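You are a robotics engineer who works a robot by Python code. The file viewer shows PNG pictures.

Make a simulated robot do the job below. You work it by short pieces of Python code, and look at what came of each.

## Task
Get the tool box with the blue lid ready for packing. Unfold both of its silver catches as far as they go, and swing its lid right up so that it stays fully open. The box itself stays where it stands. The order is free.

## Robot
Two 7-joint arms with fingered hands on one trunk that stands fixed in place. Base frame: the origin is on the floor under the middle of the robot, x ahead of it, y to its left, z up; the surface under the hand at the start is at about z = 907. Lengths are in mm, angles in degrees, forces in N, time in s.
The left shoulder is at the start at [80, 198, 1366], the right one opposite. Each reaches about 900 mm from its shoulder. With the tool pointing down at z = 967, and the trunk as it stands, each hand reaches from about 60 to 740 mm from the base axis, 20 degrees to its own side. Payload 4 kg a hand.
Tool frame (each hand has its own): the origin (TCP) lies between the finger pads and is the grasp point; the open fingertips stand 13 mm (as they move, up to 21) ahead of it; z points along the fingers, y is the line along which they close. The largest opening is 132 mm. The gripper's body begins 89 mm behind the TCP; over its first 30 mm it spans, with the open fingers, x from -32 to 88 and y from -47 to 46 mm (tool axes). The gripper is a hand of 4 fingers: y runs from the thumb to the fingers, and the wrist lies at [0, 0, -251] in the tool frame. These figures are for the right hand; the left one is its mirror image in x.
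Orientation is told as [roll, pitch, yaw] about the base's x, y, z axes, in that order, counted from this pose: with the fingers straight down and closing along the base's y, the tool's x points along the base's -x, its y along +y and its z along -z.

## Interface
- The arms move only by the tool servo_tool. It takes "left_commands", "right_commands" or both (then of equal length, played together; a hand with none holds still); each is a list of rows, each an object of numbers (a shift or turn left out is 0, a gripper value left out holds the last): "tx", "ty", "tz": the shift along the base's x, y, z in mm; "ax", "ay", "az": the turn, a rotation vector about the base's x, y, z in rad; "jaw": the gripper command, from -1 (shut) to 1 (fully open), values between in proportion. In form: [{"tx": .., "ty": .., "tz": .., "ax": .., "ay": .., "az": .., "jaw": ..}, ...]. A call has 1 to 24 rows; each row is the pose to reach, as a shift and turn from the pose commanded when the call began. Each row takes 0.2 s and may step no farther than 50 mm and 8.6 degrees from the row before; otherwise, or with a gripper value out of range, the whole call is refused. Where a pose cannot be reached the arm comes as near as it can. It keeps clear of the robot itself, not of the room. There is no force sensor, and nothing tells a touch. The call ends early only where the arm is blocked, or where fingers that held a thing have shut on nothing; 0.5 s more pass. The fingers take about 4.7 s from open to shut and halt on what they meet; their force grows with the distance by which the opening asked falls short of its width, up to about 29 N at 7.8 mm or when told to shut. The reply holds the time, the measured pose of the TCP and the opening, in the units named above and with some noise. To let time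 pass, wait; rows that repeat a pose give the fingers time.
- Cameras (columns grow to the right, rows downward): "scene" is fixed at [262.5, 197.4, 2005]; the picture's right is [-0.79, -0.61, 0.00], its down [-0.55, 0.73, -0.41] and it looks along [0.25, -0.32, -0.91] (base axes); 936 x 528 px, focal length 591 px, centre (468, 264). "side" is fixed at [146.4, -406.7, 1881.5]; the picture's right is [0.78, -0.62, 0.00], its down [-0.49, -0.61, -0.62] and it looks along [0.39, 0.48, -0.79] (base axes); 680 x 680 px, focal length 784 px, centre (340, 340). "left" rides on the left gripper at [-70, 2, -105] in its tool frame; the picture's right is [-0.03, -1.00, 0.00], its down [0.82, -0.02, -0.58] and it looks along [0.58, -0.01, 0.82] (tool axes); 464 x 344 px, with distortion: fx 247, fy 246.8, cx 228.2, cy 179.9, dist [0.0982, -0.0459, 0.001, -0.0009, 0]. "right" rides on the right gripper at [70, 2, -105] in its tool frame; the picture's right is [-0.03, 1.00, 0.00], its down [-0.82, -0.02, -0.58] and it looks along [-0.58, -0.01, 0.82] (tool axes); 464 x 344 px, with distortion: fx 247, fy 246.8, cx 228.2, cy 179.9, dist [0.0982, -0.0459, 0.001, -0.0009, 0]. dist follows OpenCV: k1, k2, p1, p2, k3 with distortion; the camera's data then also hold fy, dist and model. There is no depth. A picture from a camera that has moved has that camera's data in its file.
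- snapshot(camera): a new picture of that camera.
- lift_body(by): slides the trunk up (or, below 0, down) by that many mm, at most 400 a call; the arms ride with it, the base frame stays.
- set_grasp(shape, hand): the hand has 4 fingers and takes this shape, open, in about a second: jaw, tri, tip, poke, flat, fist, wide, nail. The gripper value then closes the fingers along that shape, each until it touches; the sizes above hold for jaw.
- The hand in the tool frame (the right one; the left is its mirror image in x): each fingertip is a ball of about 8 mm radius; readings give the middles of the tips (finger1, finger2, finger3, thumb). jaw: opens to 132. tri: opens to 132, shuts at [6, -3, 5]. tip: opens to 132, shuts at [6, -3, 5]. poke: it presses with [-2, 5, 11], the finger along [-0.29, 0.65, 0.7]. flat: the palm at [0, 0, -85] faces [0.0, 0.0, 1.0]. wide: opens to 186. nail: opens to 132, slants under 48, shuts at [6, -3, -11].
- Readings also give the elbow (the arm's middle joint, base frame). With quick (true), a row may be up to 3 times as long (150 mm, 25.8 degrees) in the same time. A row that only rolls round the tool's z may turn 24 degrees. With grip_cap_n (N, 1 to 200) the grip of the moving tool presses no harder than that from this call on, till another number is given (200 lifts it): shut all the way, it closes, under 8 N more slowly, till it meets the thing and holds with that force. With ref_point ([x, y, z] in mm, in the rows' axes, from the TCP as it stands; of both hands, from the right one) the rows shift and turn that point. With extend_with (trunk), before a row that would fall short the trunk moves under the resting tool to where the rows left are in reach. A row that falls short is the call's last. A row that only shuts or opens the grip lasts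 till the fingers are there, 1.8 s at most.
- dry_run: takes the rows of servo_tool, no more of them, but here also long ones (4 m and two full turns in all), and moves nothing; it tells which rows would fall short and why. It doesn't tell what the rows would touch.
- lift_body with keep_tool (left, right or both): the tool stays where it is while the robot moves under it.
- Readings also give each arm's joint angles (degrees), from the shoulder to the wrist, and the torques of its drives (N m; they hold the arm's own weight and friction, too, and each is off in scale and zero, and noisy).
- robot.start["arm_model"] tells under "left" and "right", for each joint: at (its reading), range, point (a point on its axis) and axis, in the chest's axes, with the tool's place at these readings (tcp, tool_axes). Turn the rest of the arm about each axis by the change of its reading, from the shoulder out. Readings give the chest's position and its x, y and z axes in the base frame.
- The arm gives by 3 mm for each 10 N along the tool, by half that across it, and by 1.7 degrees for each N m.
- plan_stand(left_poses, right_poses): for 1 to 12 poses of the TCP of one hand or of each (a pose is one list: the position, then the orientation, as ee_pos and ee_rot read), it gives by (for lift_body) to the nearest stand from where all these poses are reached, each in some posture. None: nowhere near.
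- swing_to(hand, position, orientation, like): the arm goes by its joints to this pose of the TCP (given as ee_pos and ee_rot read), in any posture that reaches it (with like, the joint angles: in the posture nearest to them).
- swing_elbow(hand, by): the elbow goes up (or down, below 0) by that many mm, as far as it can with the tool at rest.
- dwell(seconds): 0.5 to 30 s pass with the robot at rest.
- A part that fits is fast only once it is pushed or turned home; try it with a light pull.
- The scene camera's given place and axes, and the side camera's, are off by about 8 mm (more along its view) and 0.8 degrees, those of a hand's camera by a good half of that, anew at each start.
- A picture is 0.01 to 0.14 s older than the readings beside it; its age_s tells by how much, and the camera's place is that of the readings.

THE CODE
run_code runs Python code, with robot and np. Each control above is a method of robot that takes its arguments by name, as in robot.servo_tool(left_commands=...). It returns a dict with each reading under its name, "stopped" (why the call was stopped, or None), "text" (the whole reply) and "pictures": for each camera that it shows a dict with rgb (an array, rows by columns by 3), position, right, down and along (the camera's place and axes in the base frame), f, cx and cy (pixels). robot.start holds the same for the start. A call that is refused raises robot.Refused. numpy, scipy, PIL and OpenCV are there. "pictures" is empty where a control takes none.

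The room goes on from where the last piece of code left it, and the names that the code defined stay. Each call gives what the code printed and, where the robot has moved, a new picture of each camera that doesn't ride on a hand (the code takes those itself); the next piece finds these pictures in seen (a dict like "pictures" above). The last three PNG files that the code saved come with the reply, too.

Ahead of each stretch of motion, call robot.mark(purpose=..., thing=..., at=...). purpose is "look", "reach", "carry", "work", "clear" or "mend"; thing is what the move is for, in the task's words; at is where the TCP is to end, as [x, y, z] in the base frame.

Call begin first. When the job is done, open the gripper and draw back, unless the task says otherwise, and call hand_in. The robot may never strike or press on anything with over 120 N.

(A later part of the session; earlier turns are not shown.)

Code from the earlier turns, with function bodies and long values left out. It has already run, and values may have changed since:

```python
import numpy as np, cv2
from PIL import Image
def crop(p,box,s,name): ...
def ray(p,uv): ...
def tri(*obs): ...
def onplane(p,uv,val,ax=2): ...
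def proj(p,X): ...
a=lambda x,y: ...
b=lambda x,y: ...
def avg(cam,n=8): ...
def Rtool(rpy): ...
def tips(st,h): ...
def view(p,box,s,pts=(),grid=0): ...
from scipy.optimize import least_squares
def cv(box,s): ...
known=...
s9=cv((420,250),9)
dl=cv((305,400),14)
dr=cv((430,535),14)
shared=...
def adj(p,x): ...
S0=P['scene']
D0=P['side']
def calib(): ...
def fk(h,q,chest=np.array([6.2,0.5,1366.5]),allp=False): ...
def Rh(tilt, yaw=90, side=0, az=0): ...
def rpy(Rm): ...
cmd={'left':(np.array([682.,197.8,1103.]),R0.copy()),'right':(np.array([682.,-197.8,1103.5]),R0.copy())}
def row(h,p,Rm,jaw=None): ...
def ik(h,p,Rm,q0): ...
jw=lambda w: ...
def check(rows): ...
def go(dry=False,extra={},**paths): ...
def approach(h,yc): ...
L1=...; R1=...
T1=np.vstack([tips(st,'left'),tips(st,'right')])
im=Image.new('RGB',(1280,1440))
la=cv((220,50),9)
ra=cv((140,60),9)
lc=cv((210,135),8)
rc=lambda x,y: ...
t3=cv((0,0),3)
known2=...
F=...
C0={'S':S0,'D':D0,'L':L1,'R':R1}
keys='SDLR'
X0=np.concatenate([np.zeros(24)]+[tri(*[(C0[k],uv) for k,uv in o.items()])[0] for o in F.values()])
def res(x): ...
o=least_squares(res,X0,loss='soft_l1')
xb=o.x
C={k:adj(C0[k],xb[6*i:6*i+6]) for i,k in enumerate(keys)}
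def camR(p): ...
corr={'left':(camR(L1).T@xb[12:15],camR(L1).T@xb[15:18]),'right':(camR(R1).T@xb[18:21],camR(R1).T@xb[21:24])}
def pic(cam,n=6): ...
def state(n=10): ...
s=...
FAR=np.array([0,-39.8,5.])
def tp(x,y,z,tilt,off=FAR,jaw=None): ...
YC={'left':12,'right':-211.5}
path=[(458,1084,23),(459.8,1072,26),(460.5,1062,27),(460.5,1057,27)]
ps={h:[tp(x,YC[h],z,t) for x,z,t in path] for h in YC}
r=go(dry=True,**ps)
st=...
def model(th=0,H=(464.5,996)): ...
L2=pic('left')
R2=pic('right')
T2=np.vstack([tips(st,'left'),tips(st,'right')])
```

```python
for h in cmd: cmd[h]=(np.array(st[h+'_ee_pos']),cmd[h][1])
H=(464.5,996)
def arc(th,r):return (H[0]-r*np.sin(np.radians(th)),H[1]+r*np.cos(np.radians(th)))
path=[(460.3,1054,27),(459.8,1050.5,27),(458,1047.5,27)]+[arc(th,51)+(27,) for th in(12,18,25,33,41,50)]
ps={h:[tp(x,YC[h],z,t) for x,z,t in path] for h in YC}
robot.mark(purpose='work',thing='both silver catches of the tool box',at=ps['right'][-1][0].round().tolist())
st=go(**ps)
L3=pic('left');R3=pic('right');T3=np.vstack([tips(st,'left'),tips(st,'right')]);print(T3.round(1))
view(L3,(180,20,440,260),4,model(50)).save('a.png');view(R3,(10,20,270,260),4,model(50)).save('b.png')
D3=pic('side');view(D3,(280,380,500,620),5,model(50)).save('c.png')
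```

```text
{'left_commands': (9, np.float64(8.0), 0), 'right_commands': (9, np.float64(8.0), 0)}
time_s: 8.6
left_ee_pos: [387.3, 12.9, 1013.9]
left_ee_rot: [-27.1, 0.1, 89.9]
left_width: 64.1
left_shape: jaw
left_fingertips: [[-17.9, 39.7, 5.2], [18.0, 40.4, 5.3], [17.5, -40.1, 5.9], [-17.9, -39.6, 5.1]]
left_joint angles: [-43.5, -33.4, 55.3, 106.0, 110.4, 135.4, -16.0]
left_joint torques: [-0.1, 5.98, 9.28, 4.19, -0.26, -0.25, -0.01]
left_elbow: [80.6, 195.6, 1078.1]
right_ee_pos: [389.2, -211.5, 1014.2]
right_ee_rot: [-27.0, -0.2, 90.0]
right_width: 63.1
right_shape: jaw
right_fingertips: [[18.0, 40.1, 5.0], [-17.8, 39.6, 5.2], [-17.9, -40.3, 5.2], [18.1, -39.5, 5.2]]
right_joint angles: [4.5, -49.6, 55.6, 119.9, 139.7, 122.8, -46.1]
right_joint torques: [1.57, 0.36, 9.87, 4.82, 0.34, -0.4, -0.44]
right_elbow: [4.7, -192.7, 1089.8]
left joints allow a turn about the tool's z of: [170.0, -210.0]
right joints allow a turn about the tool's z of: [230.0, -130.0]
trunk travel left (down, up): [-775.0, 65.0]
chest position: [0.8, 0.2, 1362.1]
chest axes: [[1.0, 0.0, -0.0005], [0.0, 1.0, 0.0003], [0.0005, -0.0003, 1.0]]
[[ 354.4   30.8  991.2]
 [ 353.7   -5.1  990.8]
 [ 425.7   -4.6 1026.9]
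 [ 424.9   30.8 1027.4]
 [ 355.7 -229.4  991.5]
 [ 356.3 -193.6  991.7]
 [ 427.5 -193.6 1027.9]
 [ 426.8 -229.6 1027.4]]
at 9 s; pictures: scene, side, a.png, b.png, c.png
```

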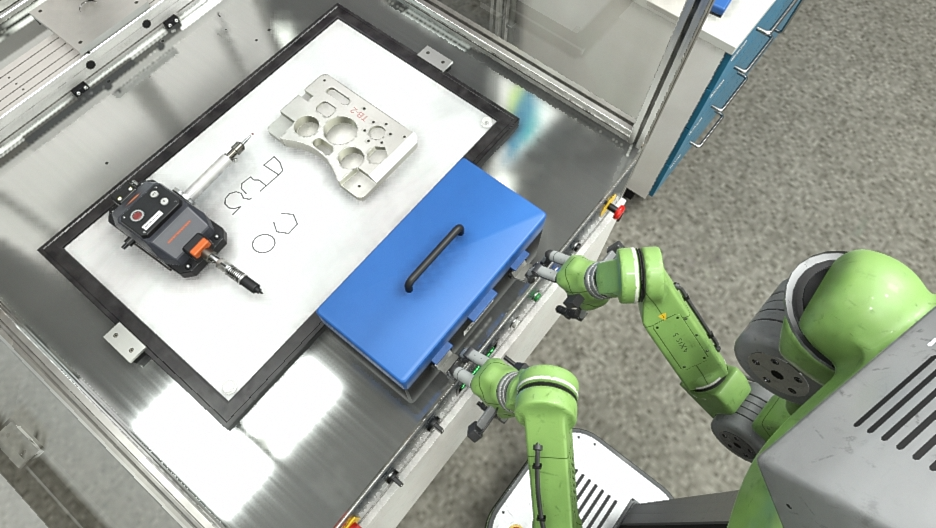

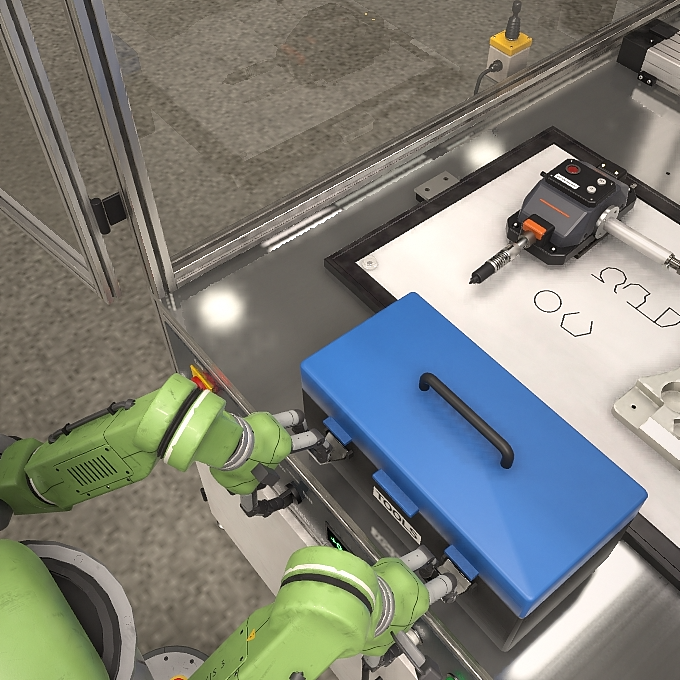

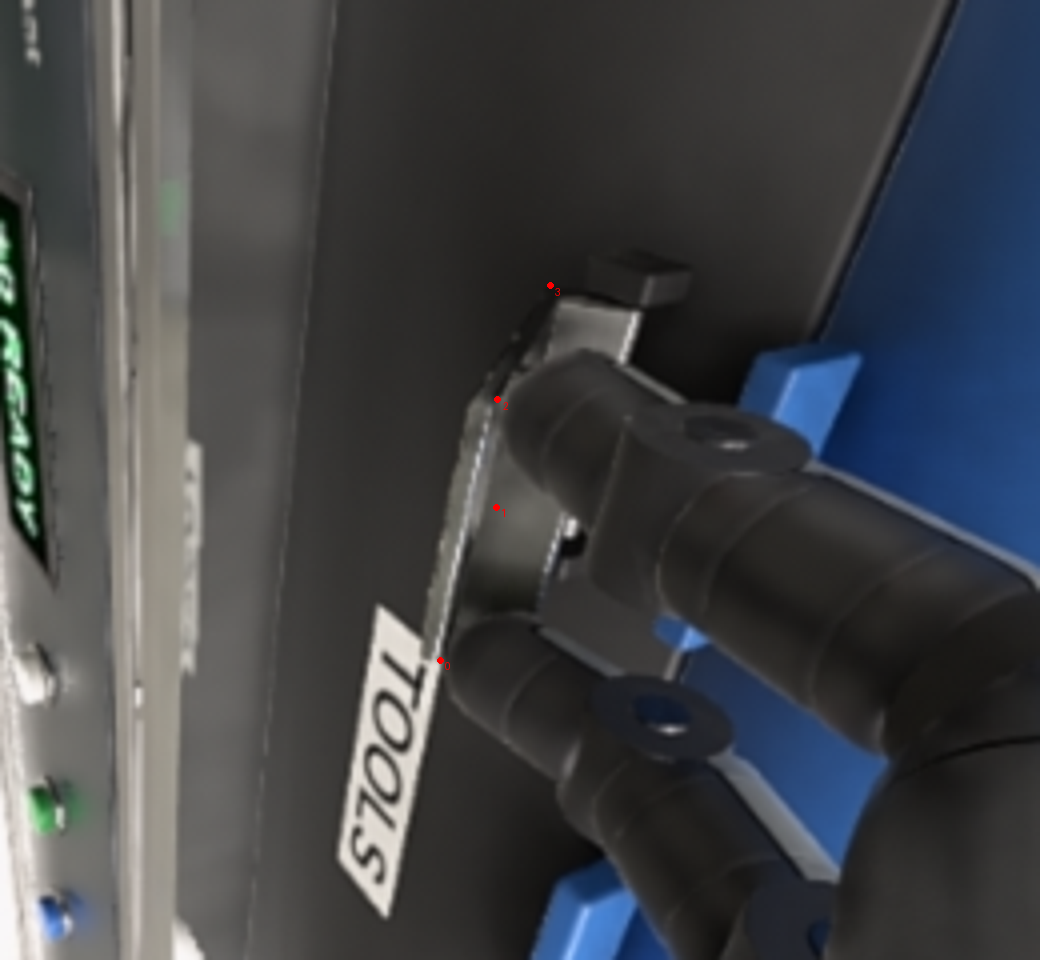

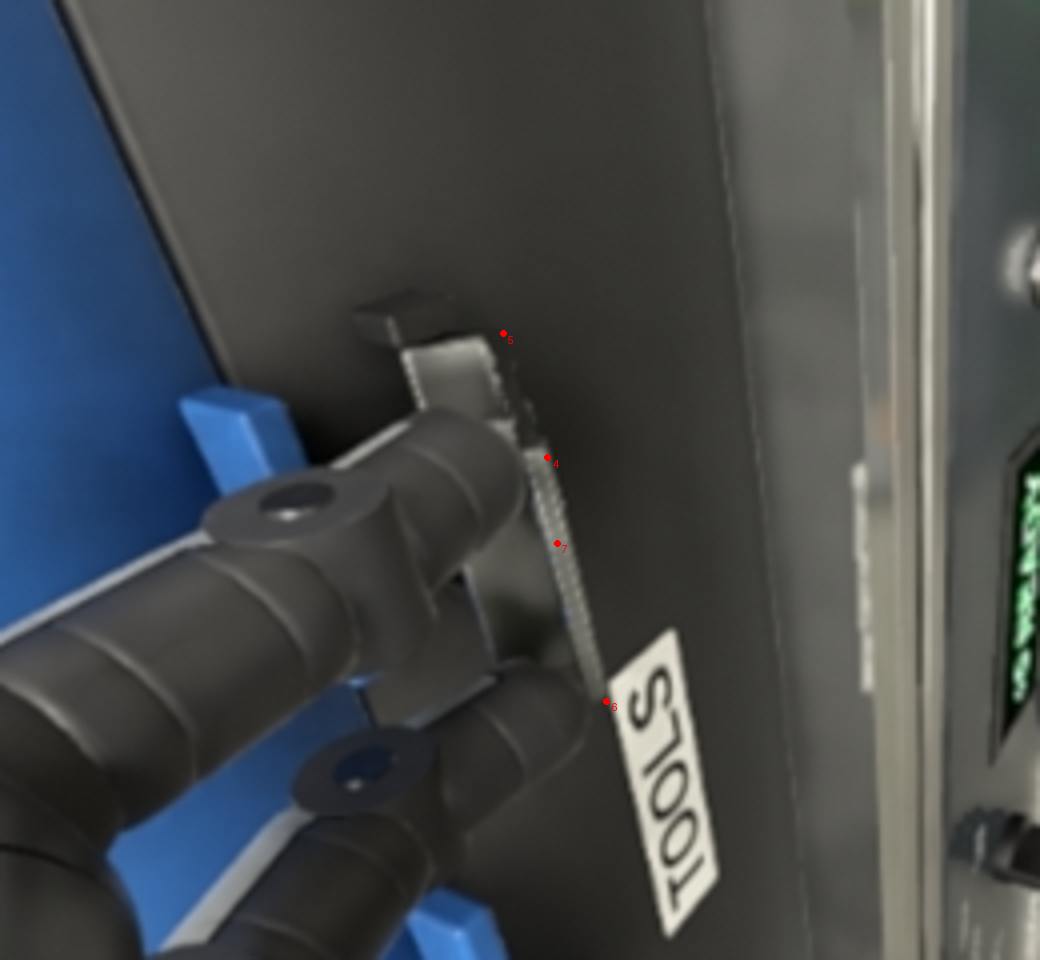

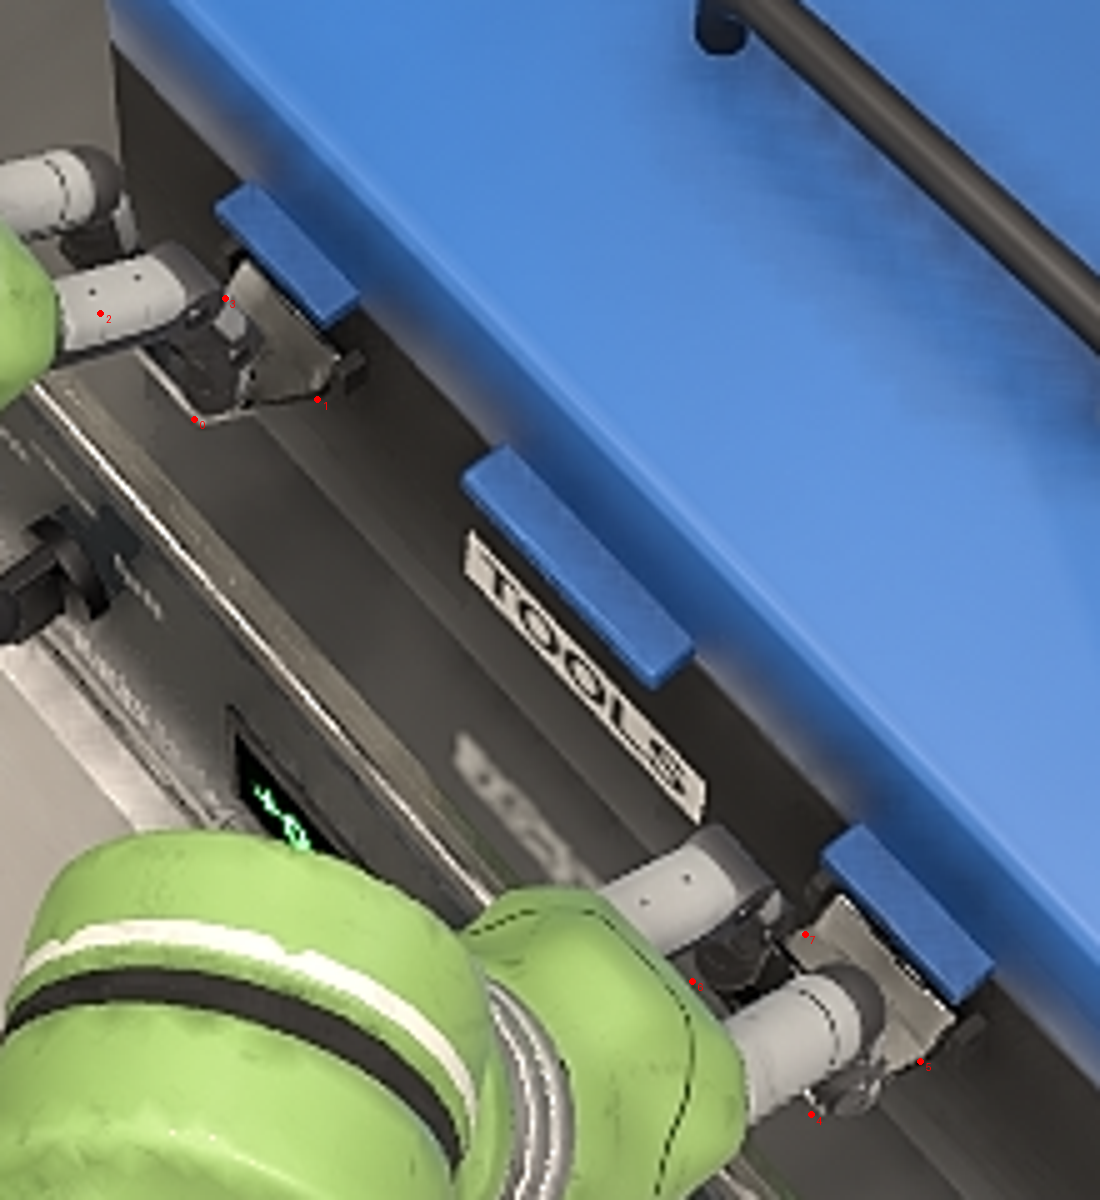

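```python
def report(st,th):
    global Lp,Rp,Dp
    Lp=pic('left');Rp=pic('right');Dp=pic('side')
    for h in YC:
        t=tips(st,h)[2:].mean(0);print(h,'far tips',t.round(1),'r',round(np.hypot(t[0]-H[0],t[2]-H[1]),1),'th',round(np.degrees(np.arctan2(H[0]-t[0],t[2]-H[1])),1),'err',(np.array(st[h+'_ee_pos'])-cmd[h][0]).round(1))
    view(Lp,(200,20,460,260),4,model(th)).save('a.png');view(Rp,(0,20,260,260),4,model(th)).save('b.png')
    view(Dp,(280,380,500,620),5,model(th)).save('c.png')
DX={'left':0,'right':-1.3}
path=[arc(th,51.5)+(t,) for th,t in((58,27),(66,28),(74,29),(80,30),(85,30))]
ps={h:[tp(x+DX[h],YC[h],z,t) for x,z,t in path] for h in YC}
robot.mark(purpose='work',thing='both silver catches of the tool box',at=ps['right'][-1][0].round().tolist())
st=go(**ps);report(st,85)
```

```text
{'left_commands': (5, np.float64(7.7), np.float64(1.0)), 'right_commands': (5, np.float64(8.1), np.float64(1.0))}
time_s: 10.3
left_ee_pos: [377.1, 12.8, 986.8]
left_ee_rot: [-30.6, 0.0, 90.0]
left_width: 65.8
left_shape: jaw
left_fingertips: [[-17.9, 39.7, 5.2], [18.0, 40.4, 5.3], [17.6, -42.1, 5.6], [-18.4, -40.7, 5.0]]
left_joint angles: [-47.4, -34.3, 45.9, 111.5, 113.7, 125.2, -5.0]
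left_joint torques: [0.53, 2.87, 6.38, 3.16, 0.1, 0.04, 0.13]
left_elbow: [62.2, 214.4, 1068.0]
right_ee_pos: [375.8, -211.4, 987.1]
right_ee_rot: [-30.3, -0.2, 89.9]
right_width: 64.0
right_shape: jaw
right_fingertips: [[18.0, 40.1, 5.0], [-17.8, 39.6, 5.2], [-17.4, -40.9, 5.0], [18.4, -40.2, 4.8]]
right_joint angles: [5.0, -50.9, 44.4, 126.0, 147.8, 108.5, -39.1]
right_joint torques: [1.5, -1.46, 6.51, 3.06, 0.14, -0.34, -0.25]
right_elbow: [-33.1, -190.5, 1084.1]
left joints allow a turn about the tool's z of: [180.0, -190.0]
right joints allow a turn about the tool's z of: [210.0, -130.0]
trunk travel left (down, up): [-775.0, 65.0]
chest position: [-0.8, -0.4, 1361.2]
chest axes: [[1.0, 0.0, 0.0006], [0.0, 1.0, 0.0], [-0.0006, 0.0, 1.0]]
left far tips [ 415.4   13.2 1003.3] r 49.6 th 81.5 err [0.9 0.8 1.9]
right far tips [ 413.3 -212.  1003.3] r 51.7 th 81.9 err [0.9 0.1 2.2]
at 10 s; pictures: scene, side, a.png, b.png, c.png
```

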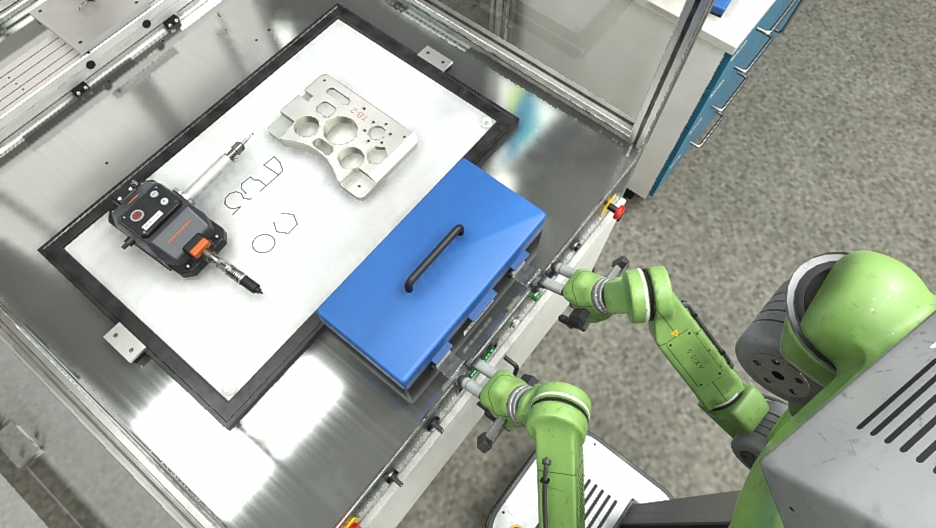

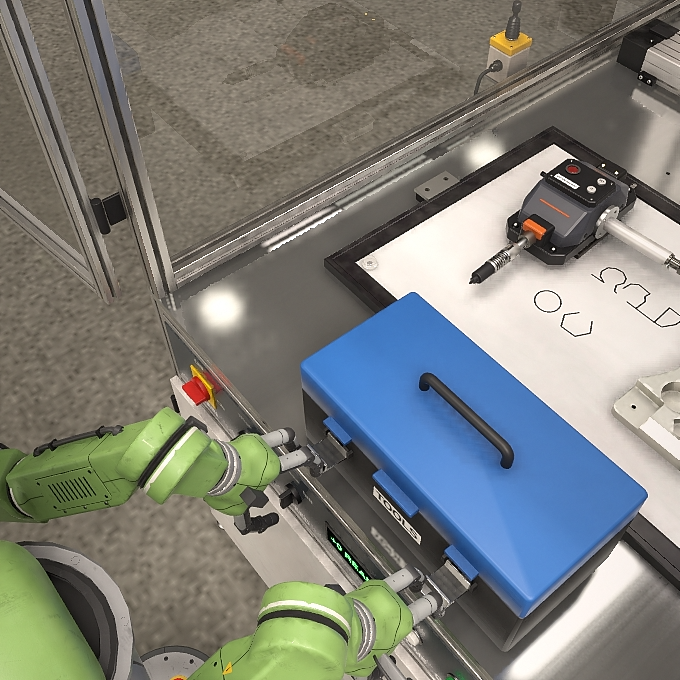

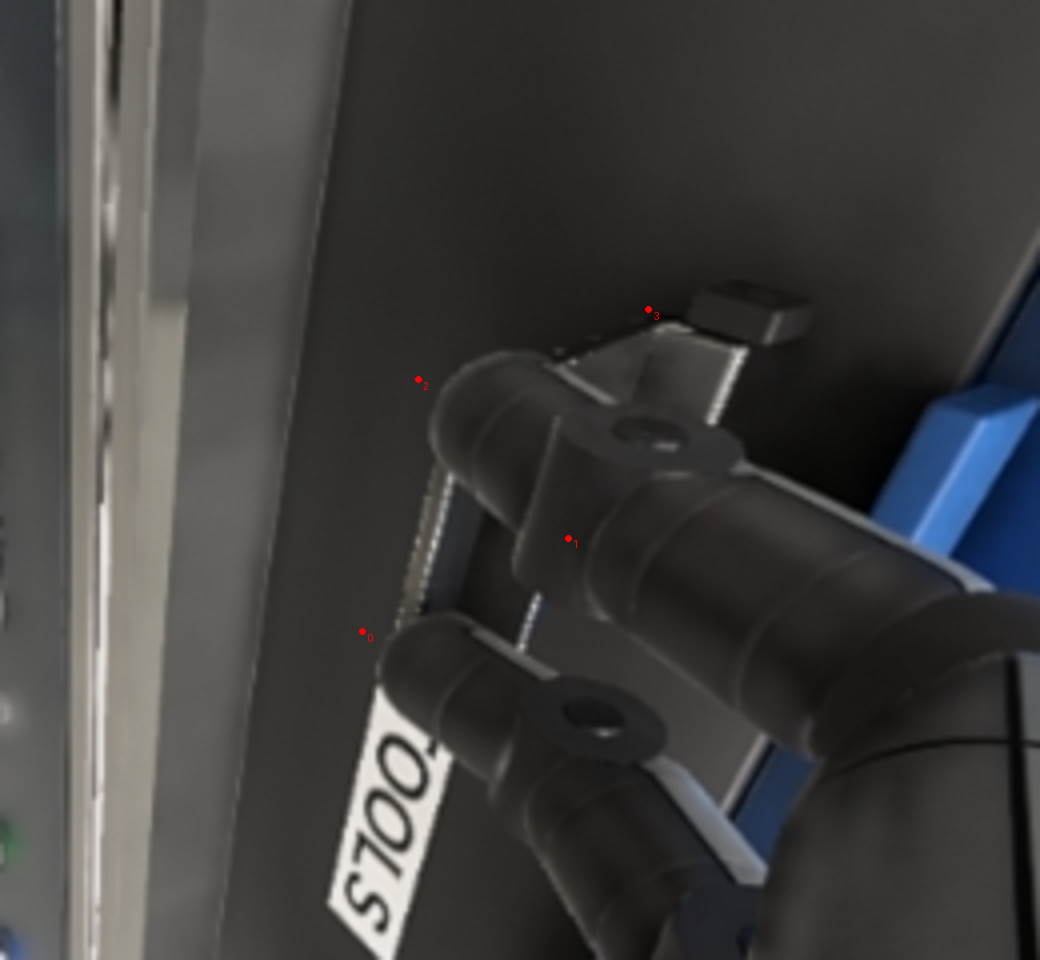

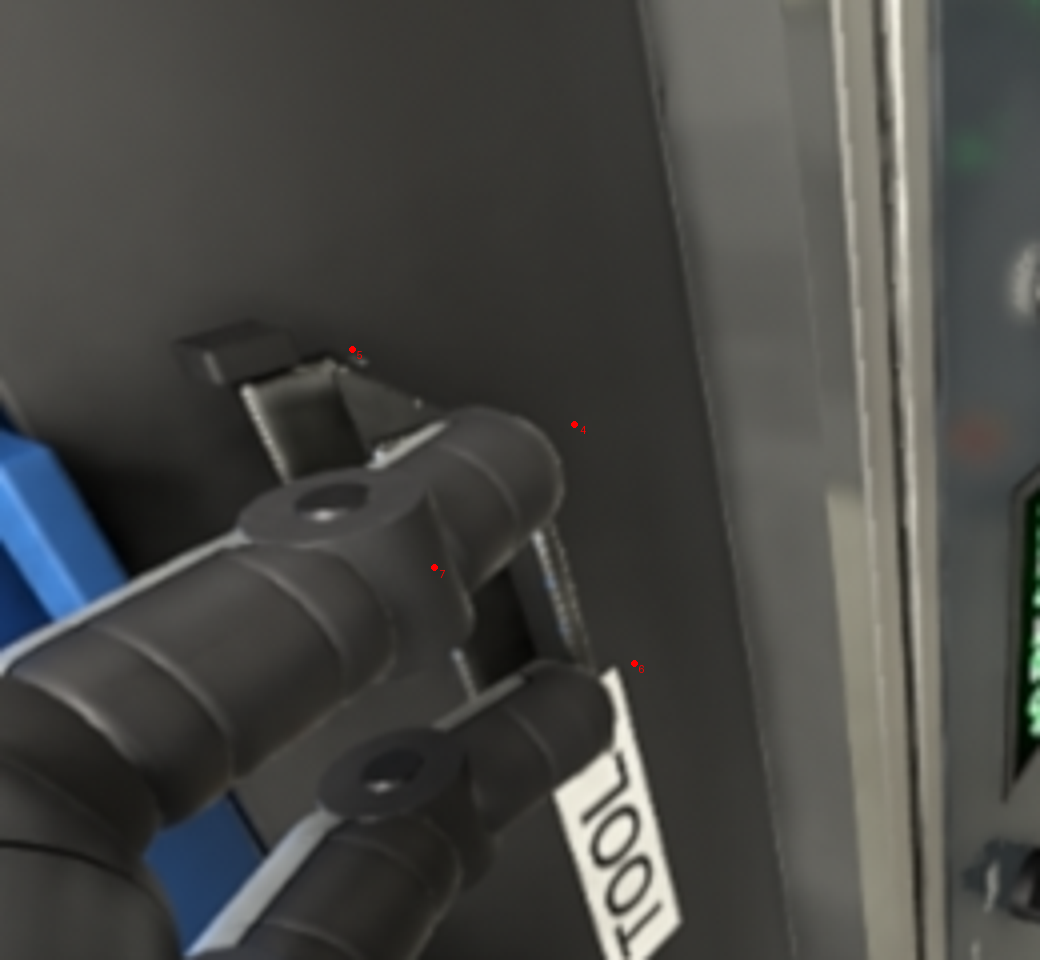

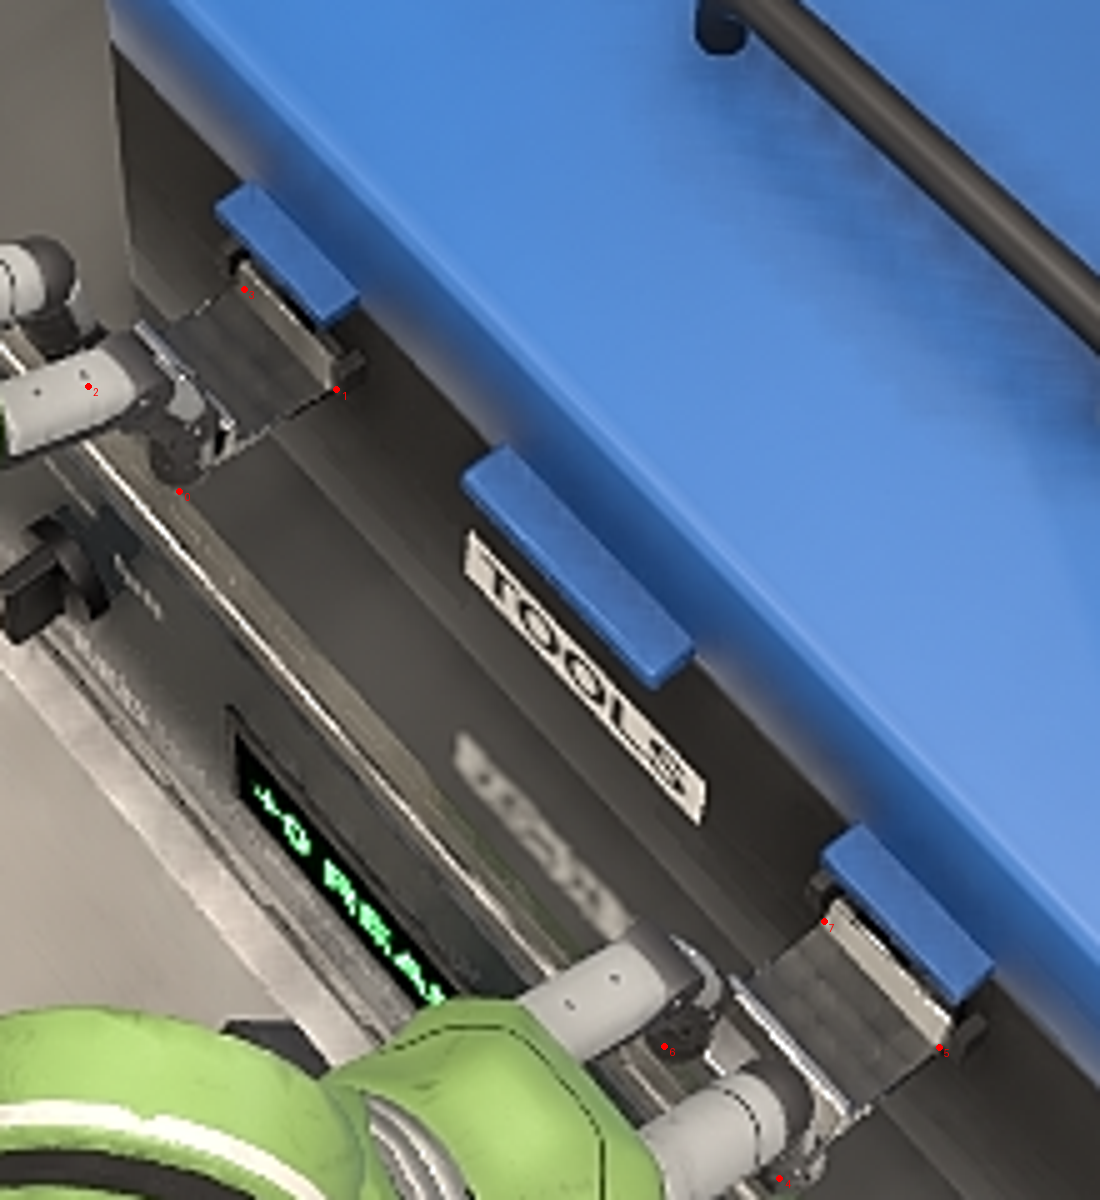

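```python
L4,R4,D4,st4=Lp,Rp,Dp,st
l3=cv((180,20),4);l4=cv((200,20),4);r3=cv((10,20),4);r4=cv((0,20),4)
print('closed',onplane(L2,l3(462,378),31.3,1),onplane(L2,l3(413,638),-7.7,1),onplane(L2,l3(253,270),31.3,1),onplane(L2,l3(342,275),31.3,1))
print('50',onplane(L3,l3(480,402),31.3,1),onplane(L3,l3(428,655),-7.7,1),onplane(L3,l3(555,295),31.3,1),onplane(L3,l3(640,312),31.3,1))
print('now',onplane(L4,l4(660,322),31.3,1),onplane(L4,l4(746,349),31.3,1))
for y in(25,20,15,10):print(y,onplane(L4,l4(443,470),y,1))
def fit(p,uvs,H,top):
    best=[]
    for th in np.arange(40,130,.5):
        u,v=top[0]-H[0],top[1]-H[1];c,s_=np.cos(np.radians(th)),np.sin(np.radians(th))
        x,z=H[0]+u*c-v*s_,H[1]+u*s_+v*c
        e=0
        for uv in uvs:
            o,d=ray(p,uv);n=np.array([d[2],-d[0]]);n/=np.linalg.norm(n);e+=abs(n@[x-o[0],z-o[2]])
        best.append((round(e,2),th))
    return min(best)
for Hh in[(464.5,996),(465,998),(466,998)]:
    print(Hh,fit(L4,[l4(443,470),l4(410,620)],Hh,(454,1045.5)),fit(R4,[r4(545,530),r4(588,660)],Hh,(454,1045.5)))
view(D4,(290,420,360,490),14,model(75)+model(80)).save('a.png');view(D4,(410,550,480,620),14,model(75)+model(80)).save('b.png')
S4=pic('scene');view(S4,(420,240,560,390),7,model(75)+model(80)).save('c.png')
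```

```text
closed [ 452.8   31.3 1046. ] [ 452.5   -7.7 1046.7] [452.5  31.3 994.7] [ 464.3   31.3 1002.6]
50 [ 417.1   31.3 1019.7] [ 418.5   -7.7 1018.4] [455.9  31.3 990.5] [ 461.3   31.3 1002.2]
now [461.4  31.3 989.1] [ 461.2   31.3 1002.2]
25 [ 408.1   25.  1001.3]
20 [416.9  20.  994.1]
15 [425.8  15.  987. ]
10 [434.7  10.  979.8]
(464.5, 996) (np.float64(0.54), np.float64(77.0)) (np.float64(0.79), np.float64(76.0))
(465, 998) (np.float64(0.56), np.float64(80.5)) (np.float64(0.8), np.float64(79.0))
(466, 998) (np.float64(0.56), np.float64(80.0)) (np.float64(0.81), np.float64(78.5))
at 10 s; pictures: a.png, b.png, c.png
```

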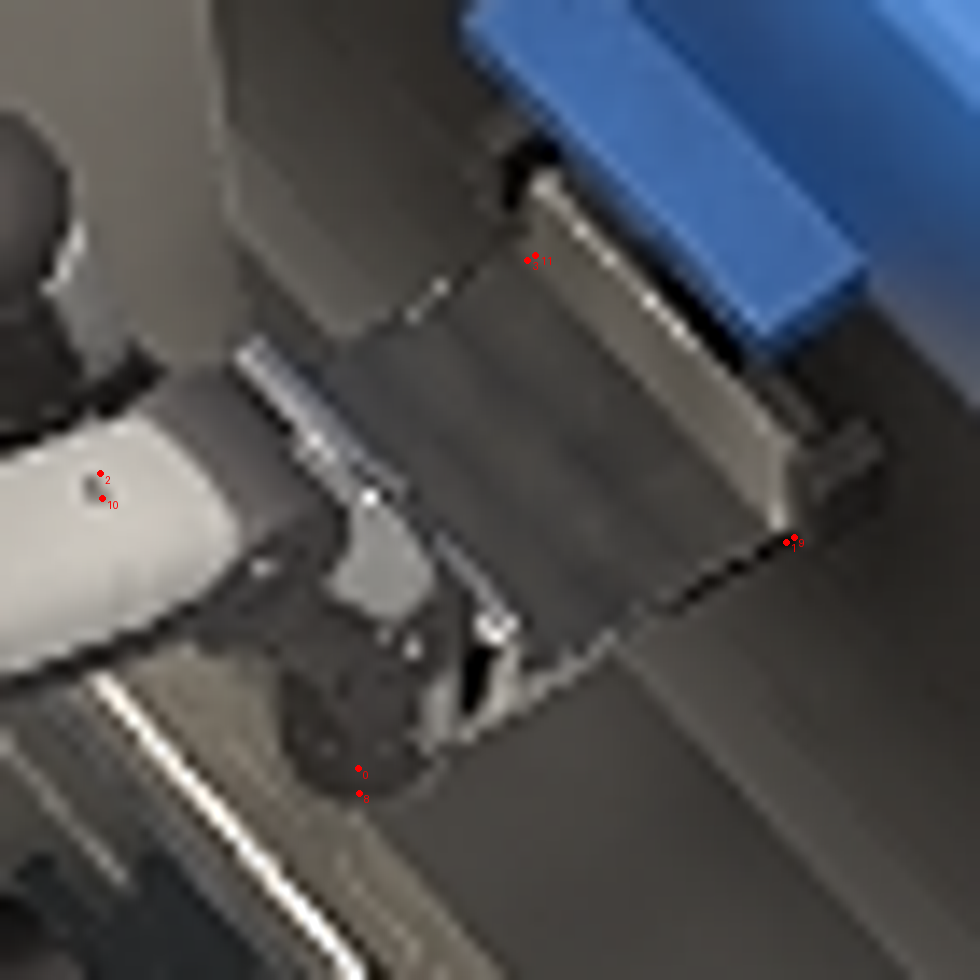

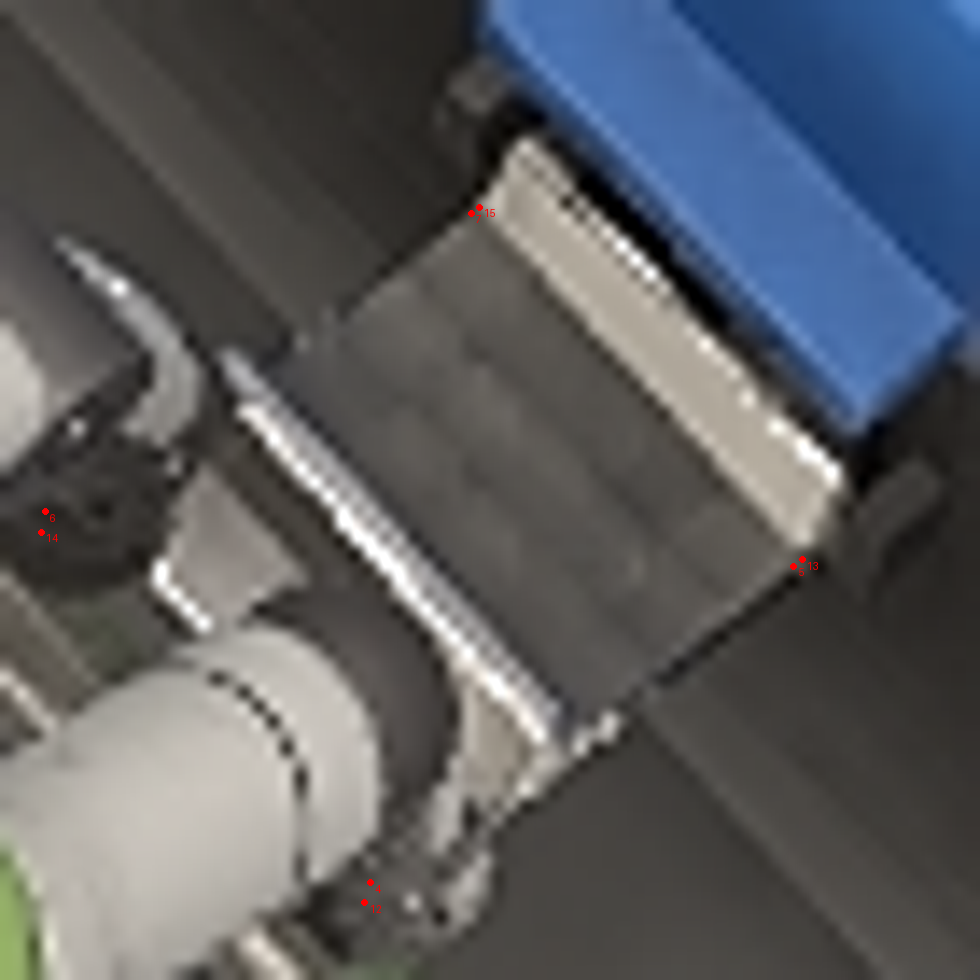

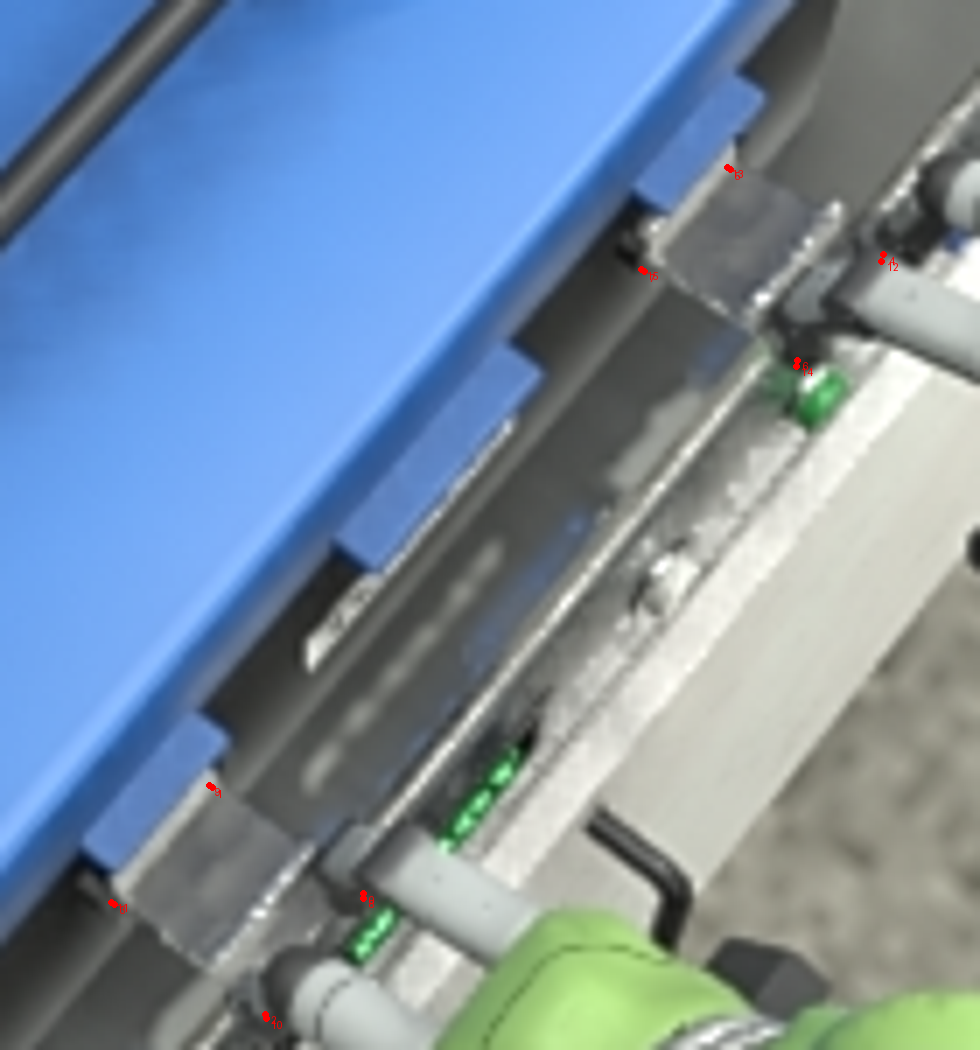

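```python
path=[arc(th,51.5)+(t,) for th,t in((86.7,30),(88.3,30))]
ps={h:[tp(x+DX[h],YC[h],z,t) for x,z,t in path] for h in YC}
robot.mark(purpose='work',thing='both silver catches of the tool box',at=ps['right'][-1][0].round().tolist())
st=go(**ps);report(st,77)
im=Image.new('RGB',(1400,1400))
for i,d in enumerate((D4,Dp)):
    im.paste(view(d,(290,420,360,490),10,model(77)),(700*i,0));im.paste(view(d,(410,550,480,620),10,model(77)),(700*i,700))
im.save('c.png')
```

```text
{'left_commands': (2, np.float64(1.5), 0), 'right_commands': (2, np.float64(1.5), 0)}
time_s: 11.2
left_ee_pos: [375.4, 12.8, 985.3]
left_ee_rot: [-31.1, 0.0, 90.1]
left_width: 65.4
left_shape: jaw
left_fingertips: [[-17.9, 39.7, 5.2], [18.0, 40.4, 5.3], [17.6, -42.1, 5.6], [-18.4, -40.7, 5.0]]
left_joint angles: [-47.7, -34.3, 45.4, 111.7, 113.8, 124.4, -4.2]
left_joint torques: [-0.81, 1.14, 4.58, 2.44, 0.59, 0.45, 0.11]
left_elbow: [62.1, 221.4, 1065.8]
right_ee_pos: [373.7, -212.1, 985.7]
right_ee_rot: [-30.7, -0.1, 89.9]
right_width: 63.9
right_shape: jaw
right_fingertips: [[18.0, 40.1, 5.0], [-17.8, 39.6, 5.2], [-18.4, -41.9, 4.7], [18.0, -38.8, 4.7]]
right_joint angles: [5.0, -51.0, 43.6, 126.5, 148.4, 107.4, -38.4]
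right_joint torques: [0.61, -3.54, 5.08, 2.1, 0.64, 0.12, -0.41]
right_elbow: [-34.2, -186.3, 1084.8]
left joints allow a turn about the tool's z of: [180.0, -180.0]
right joints allow a turn about the tool's z of: [210.0, -130.0]
trunk travel left (down, up): [-775.0, 65.0]
chest position: [-1.6, -0.7, 1362.8]
chest axes: [[1.0, -0.0001, 0.0013], [0.0001, 1.0, 0.0001], [-0.0013, -0.0001, 1.0]]
left far tips [ 413.6   13.3 1002.1] r 51.3 th 83.1 err [-0.7  0.8  3.3]
right far tips [ 410.8 -212.  1002.3] r 54.1 th 83.4 err [-1.1 -0.6  3.7]
at 11 s; pictures: scene, side, a.png, b.png, c.png
```

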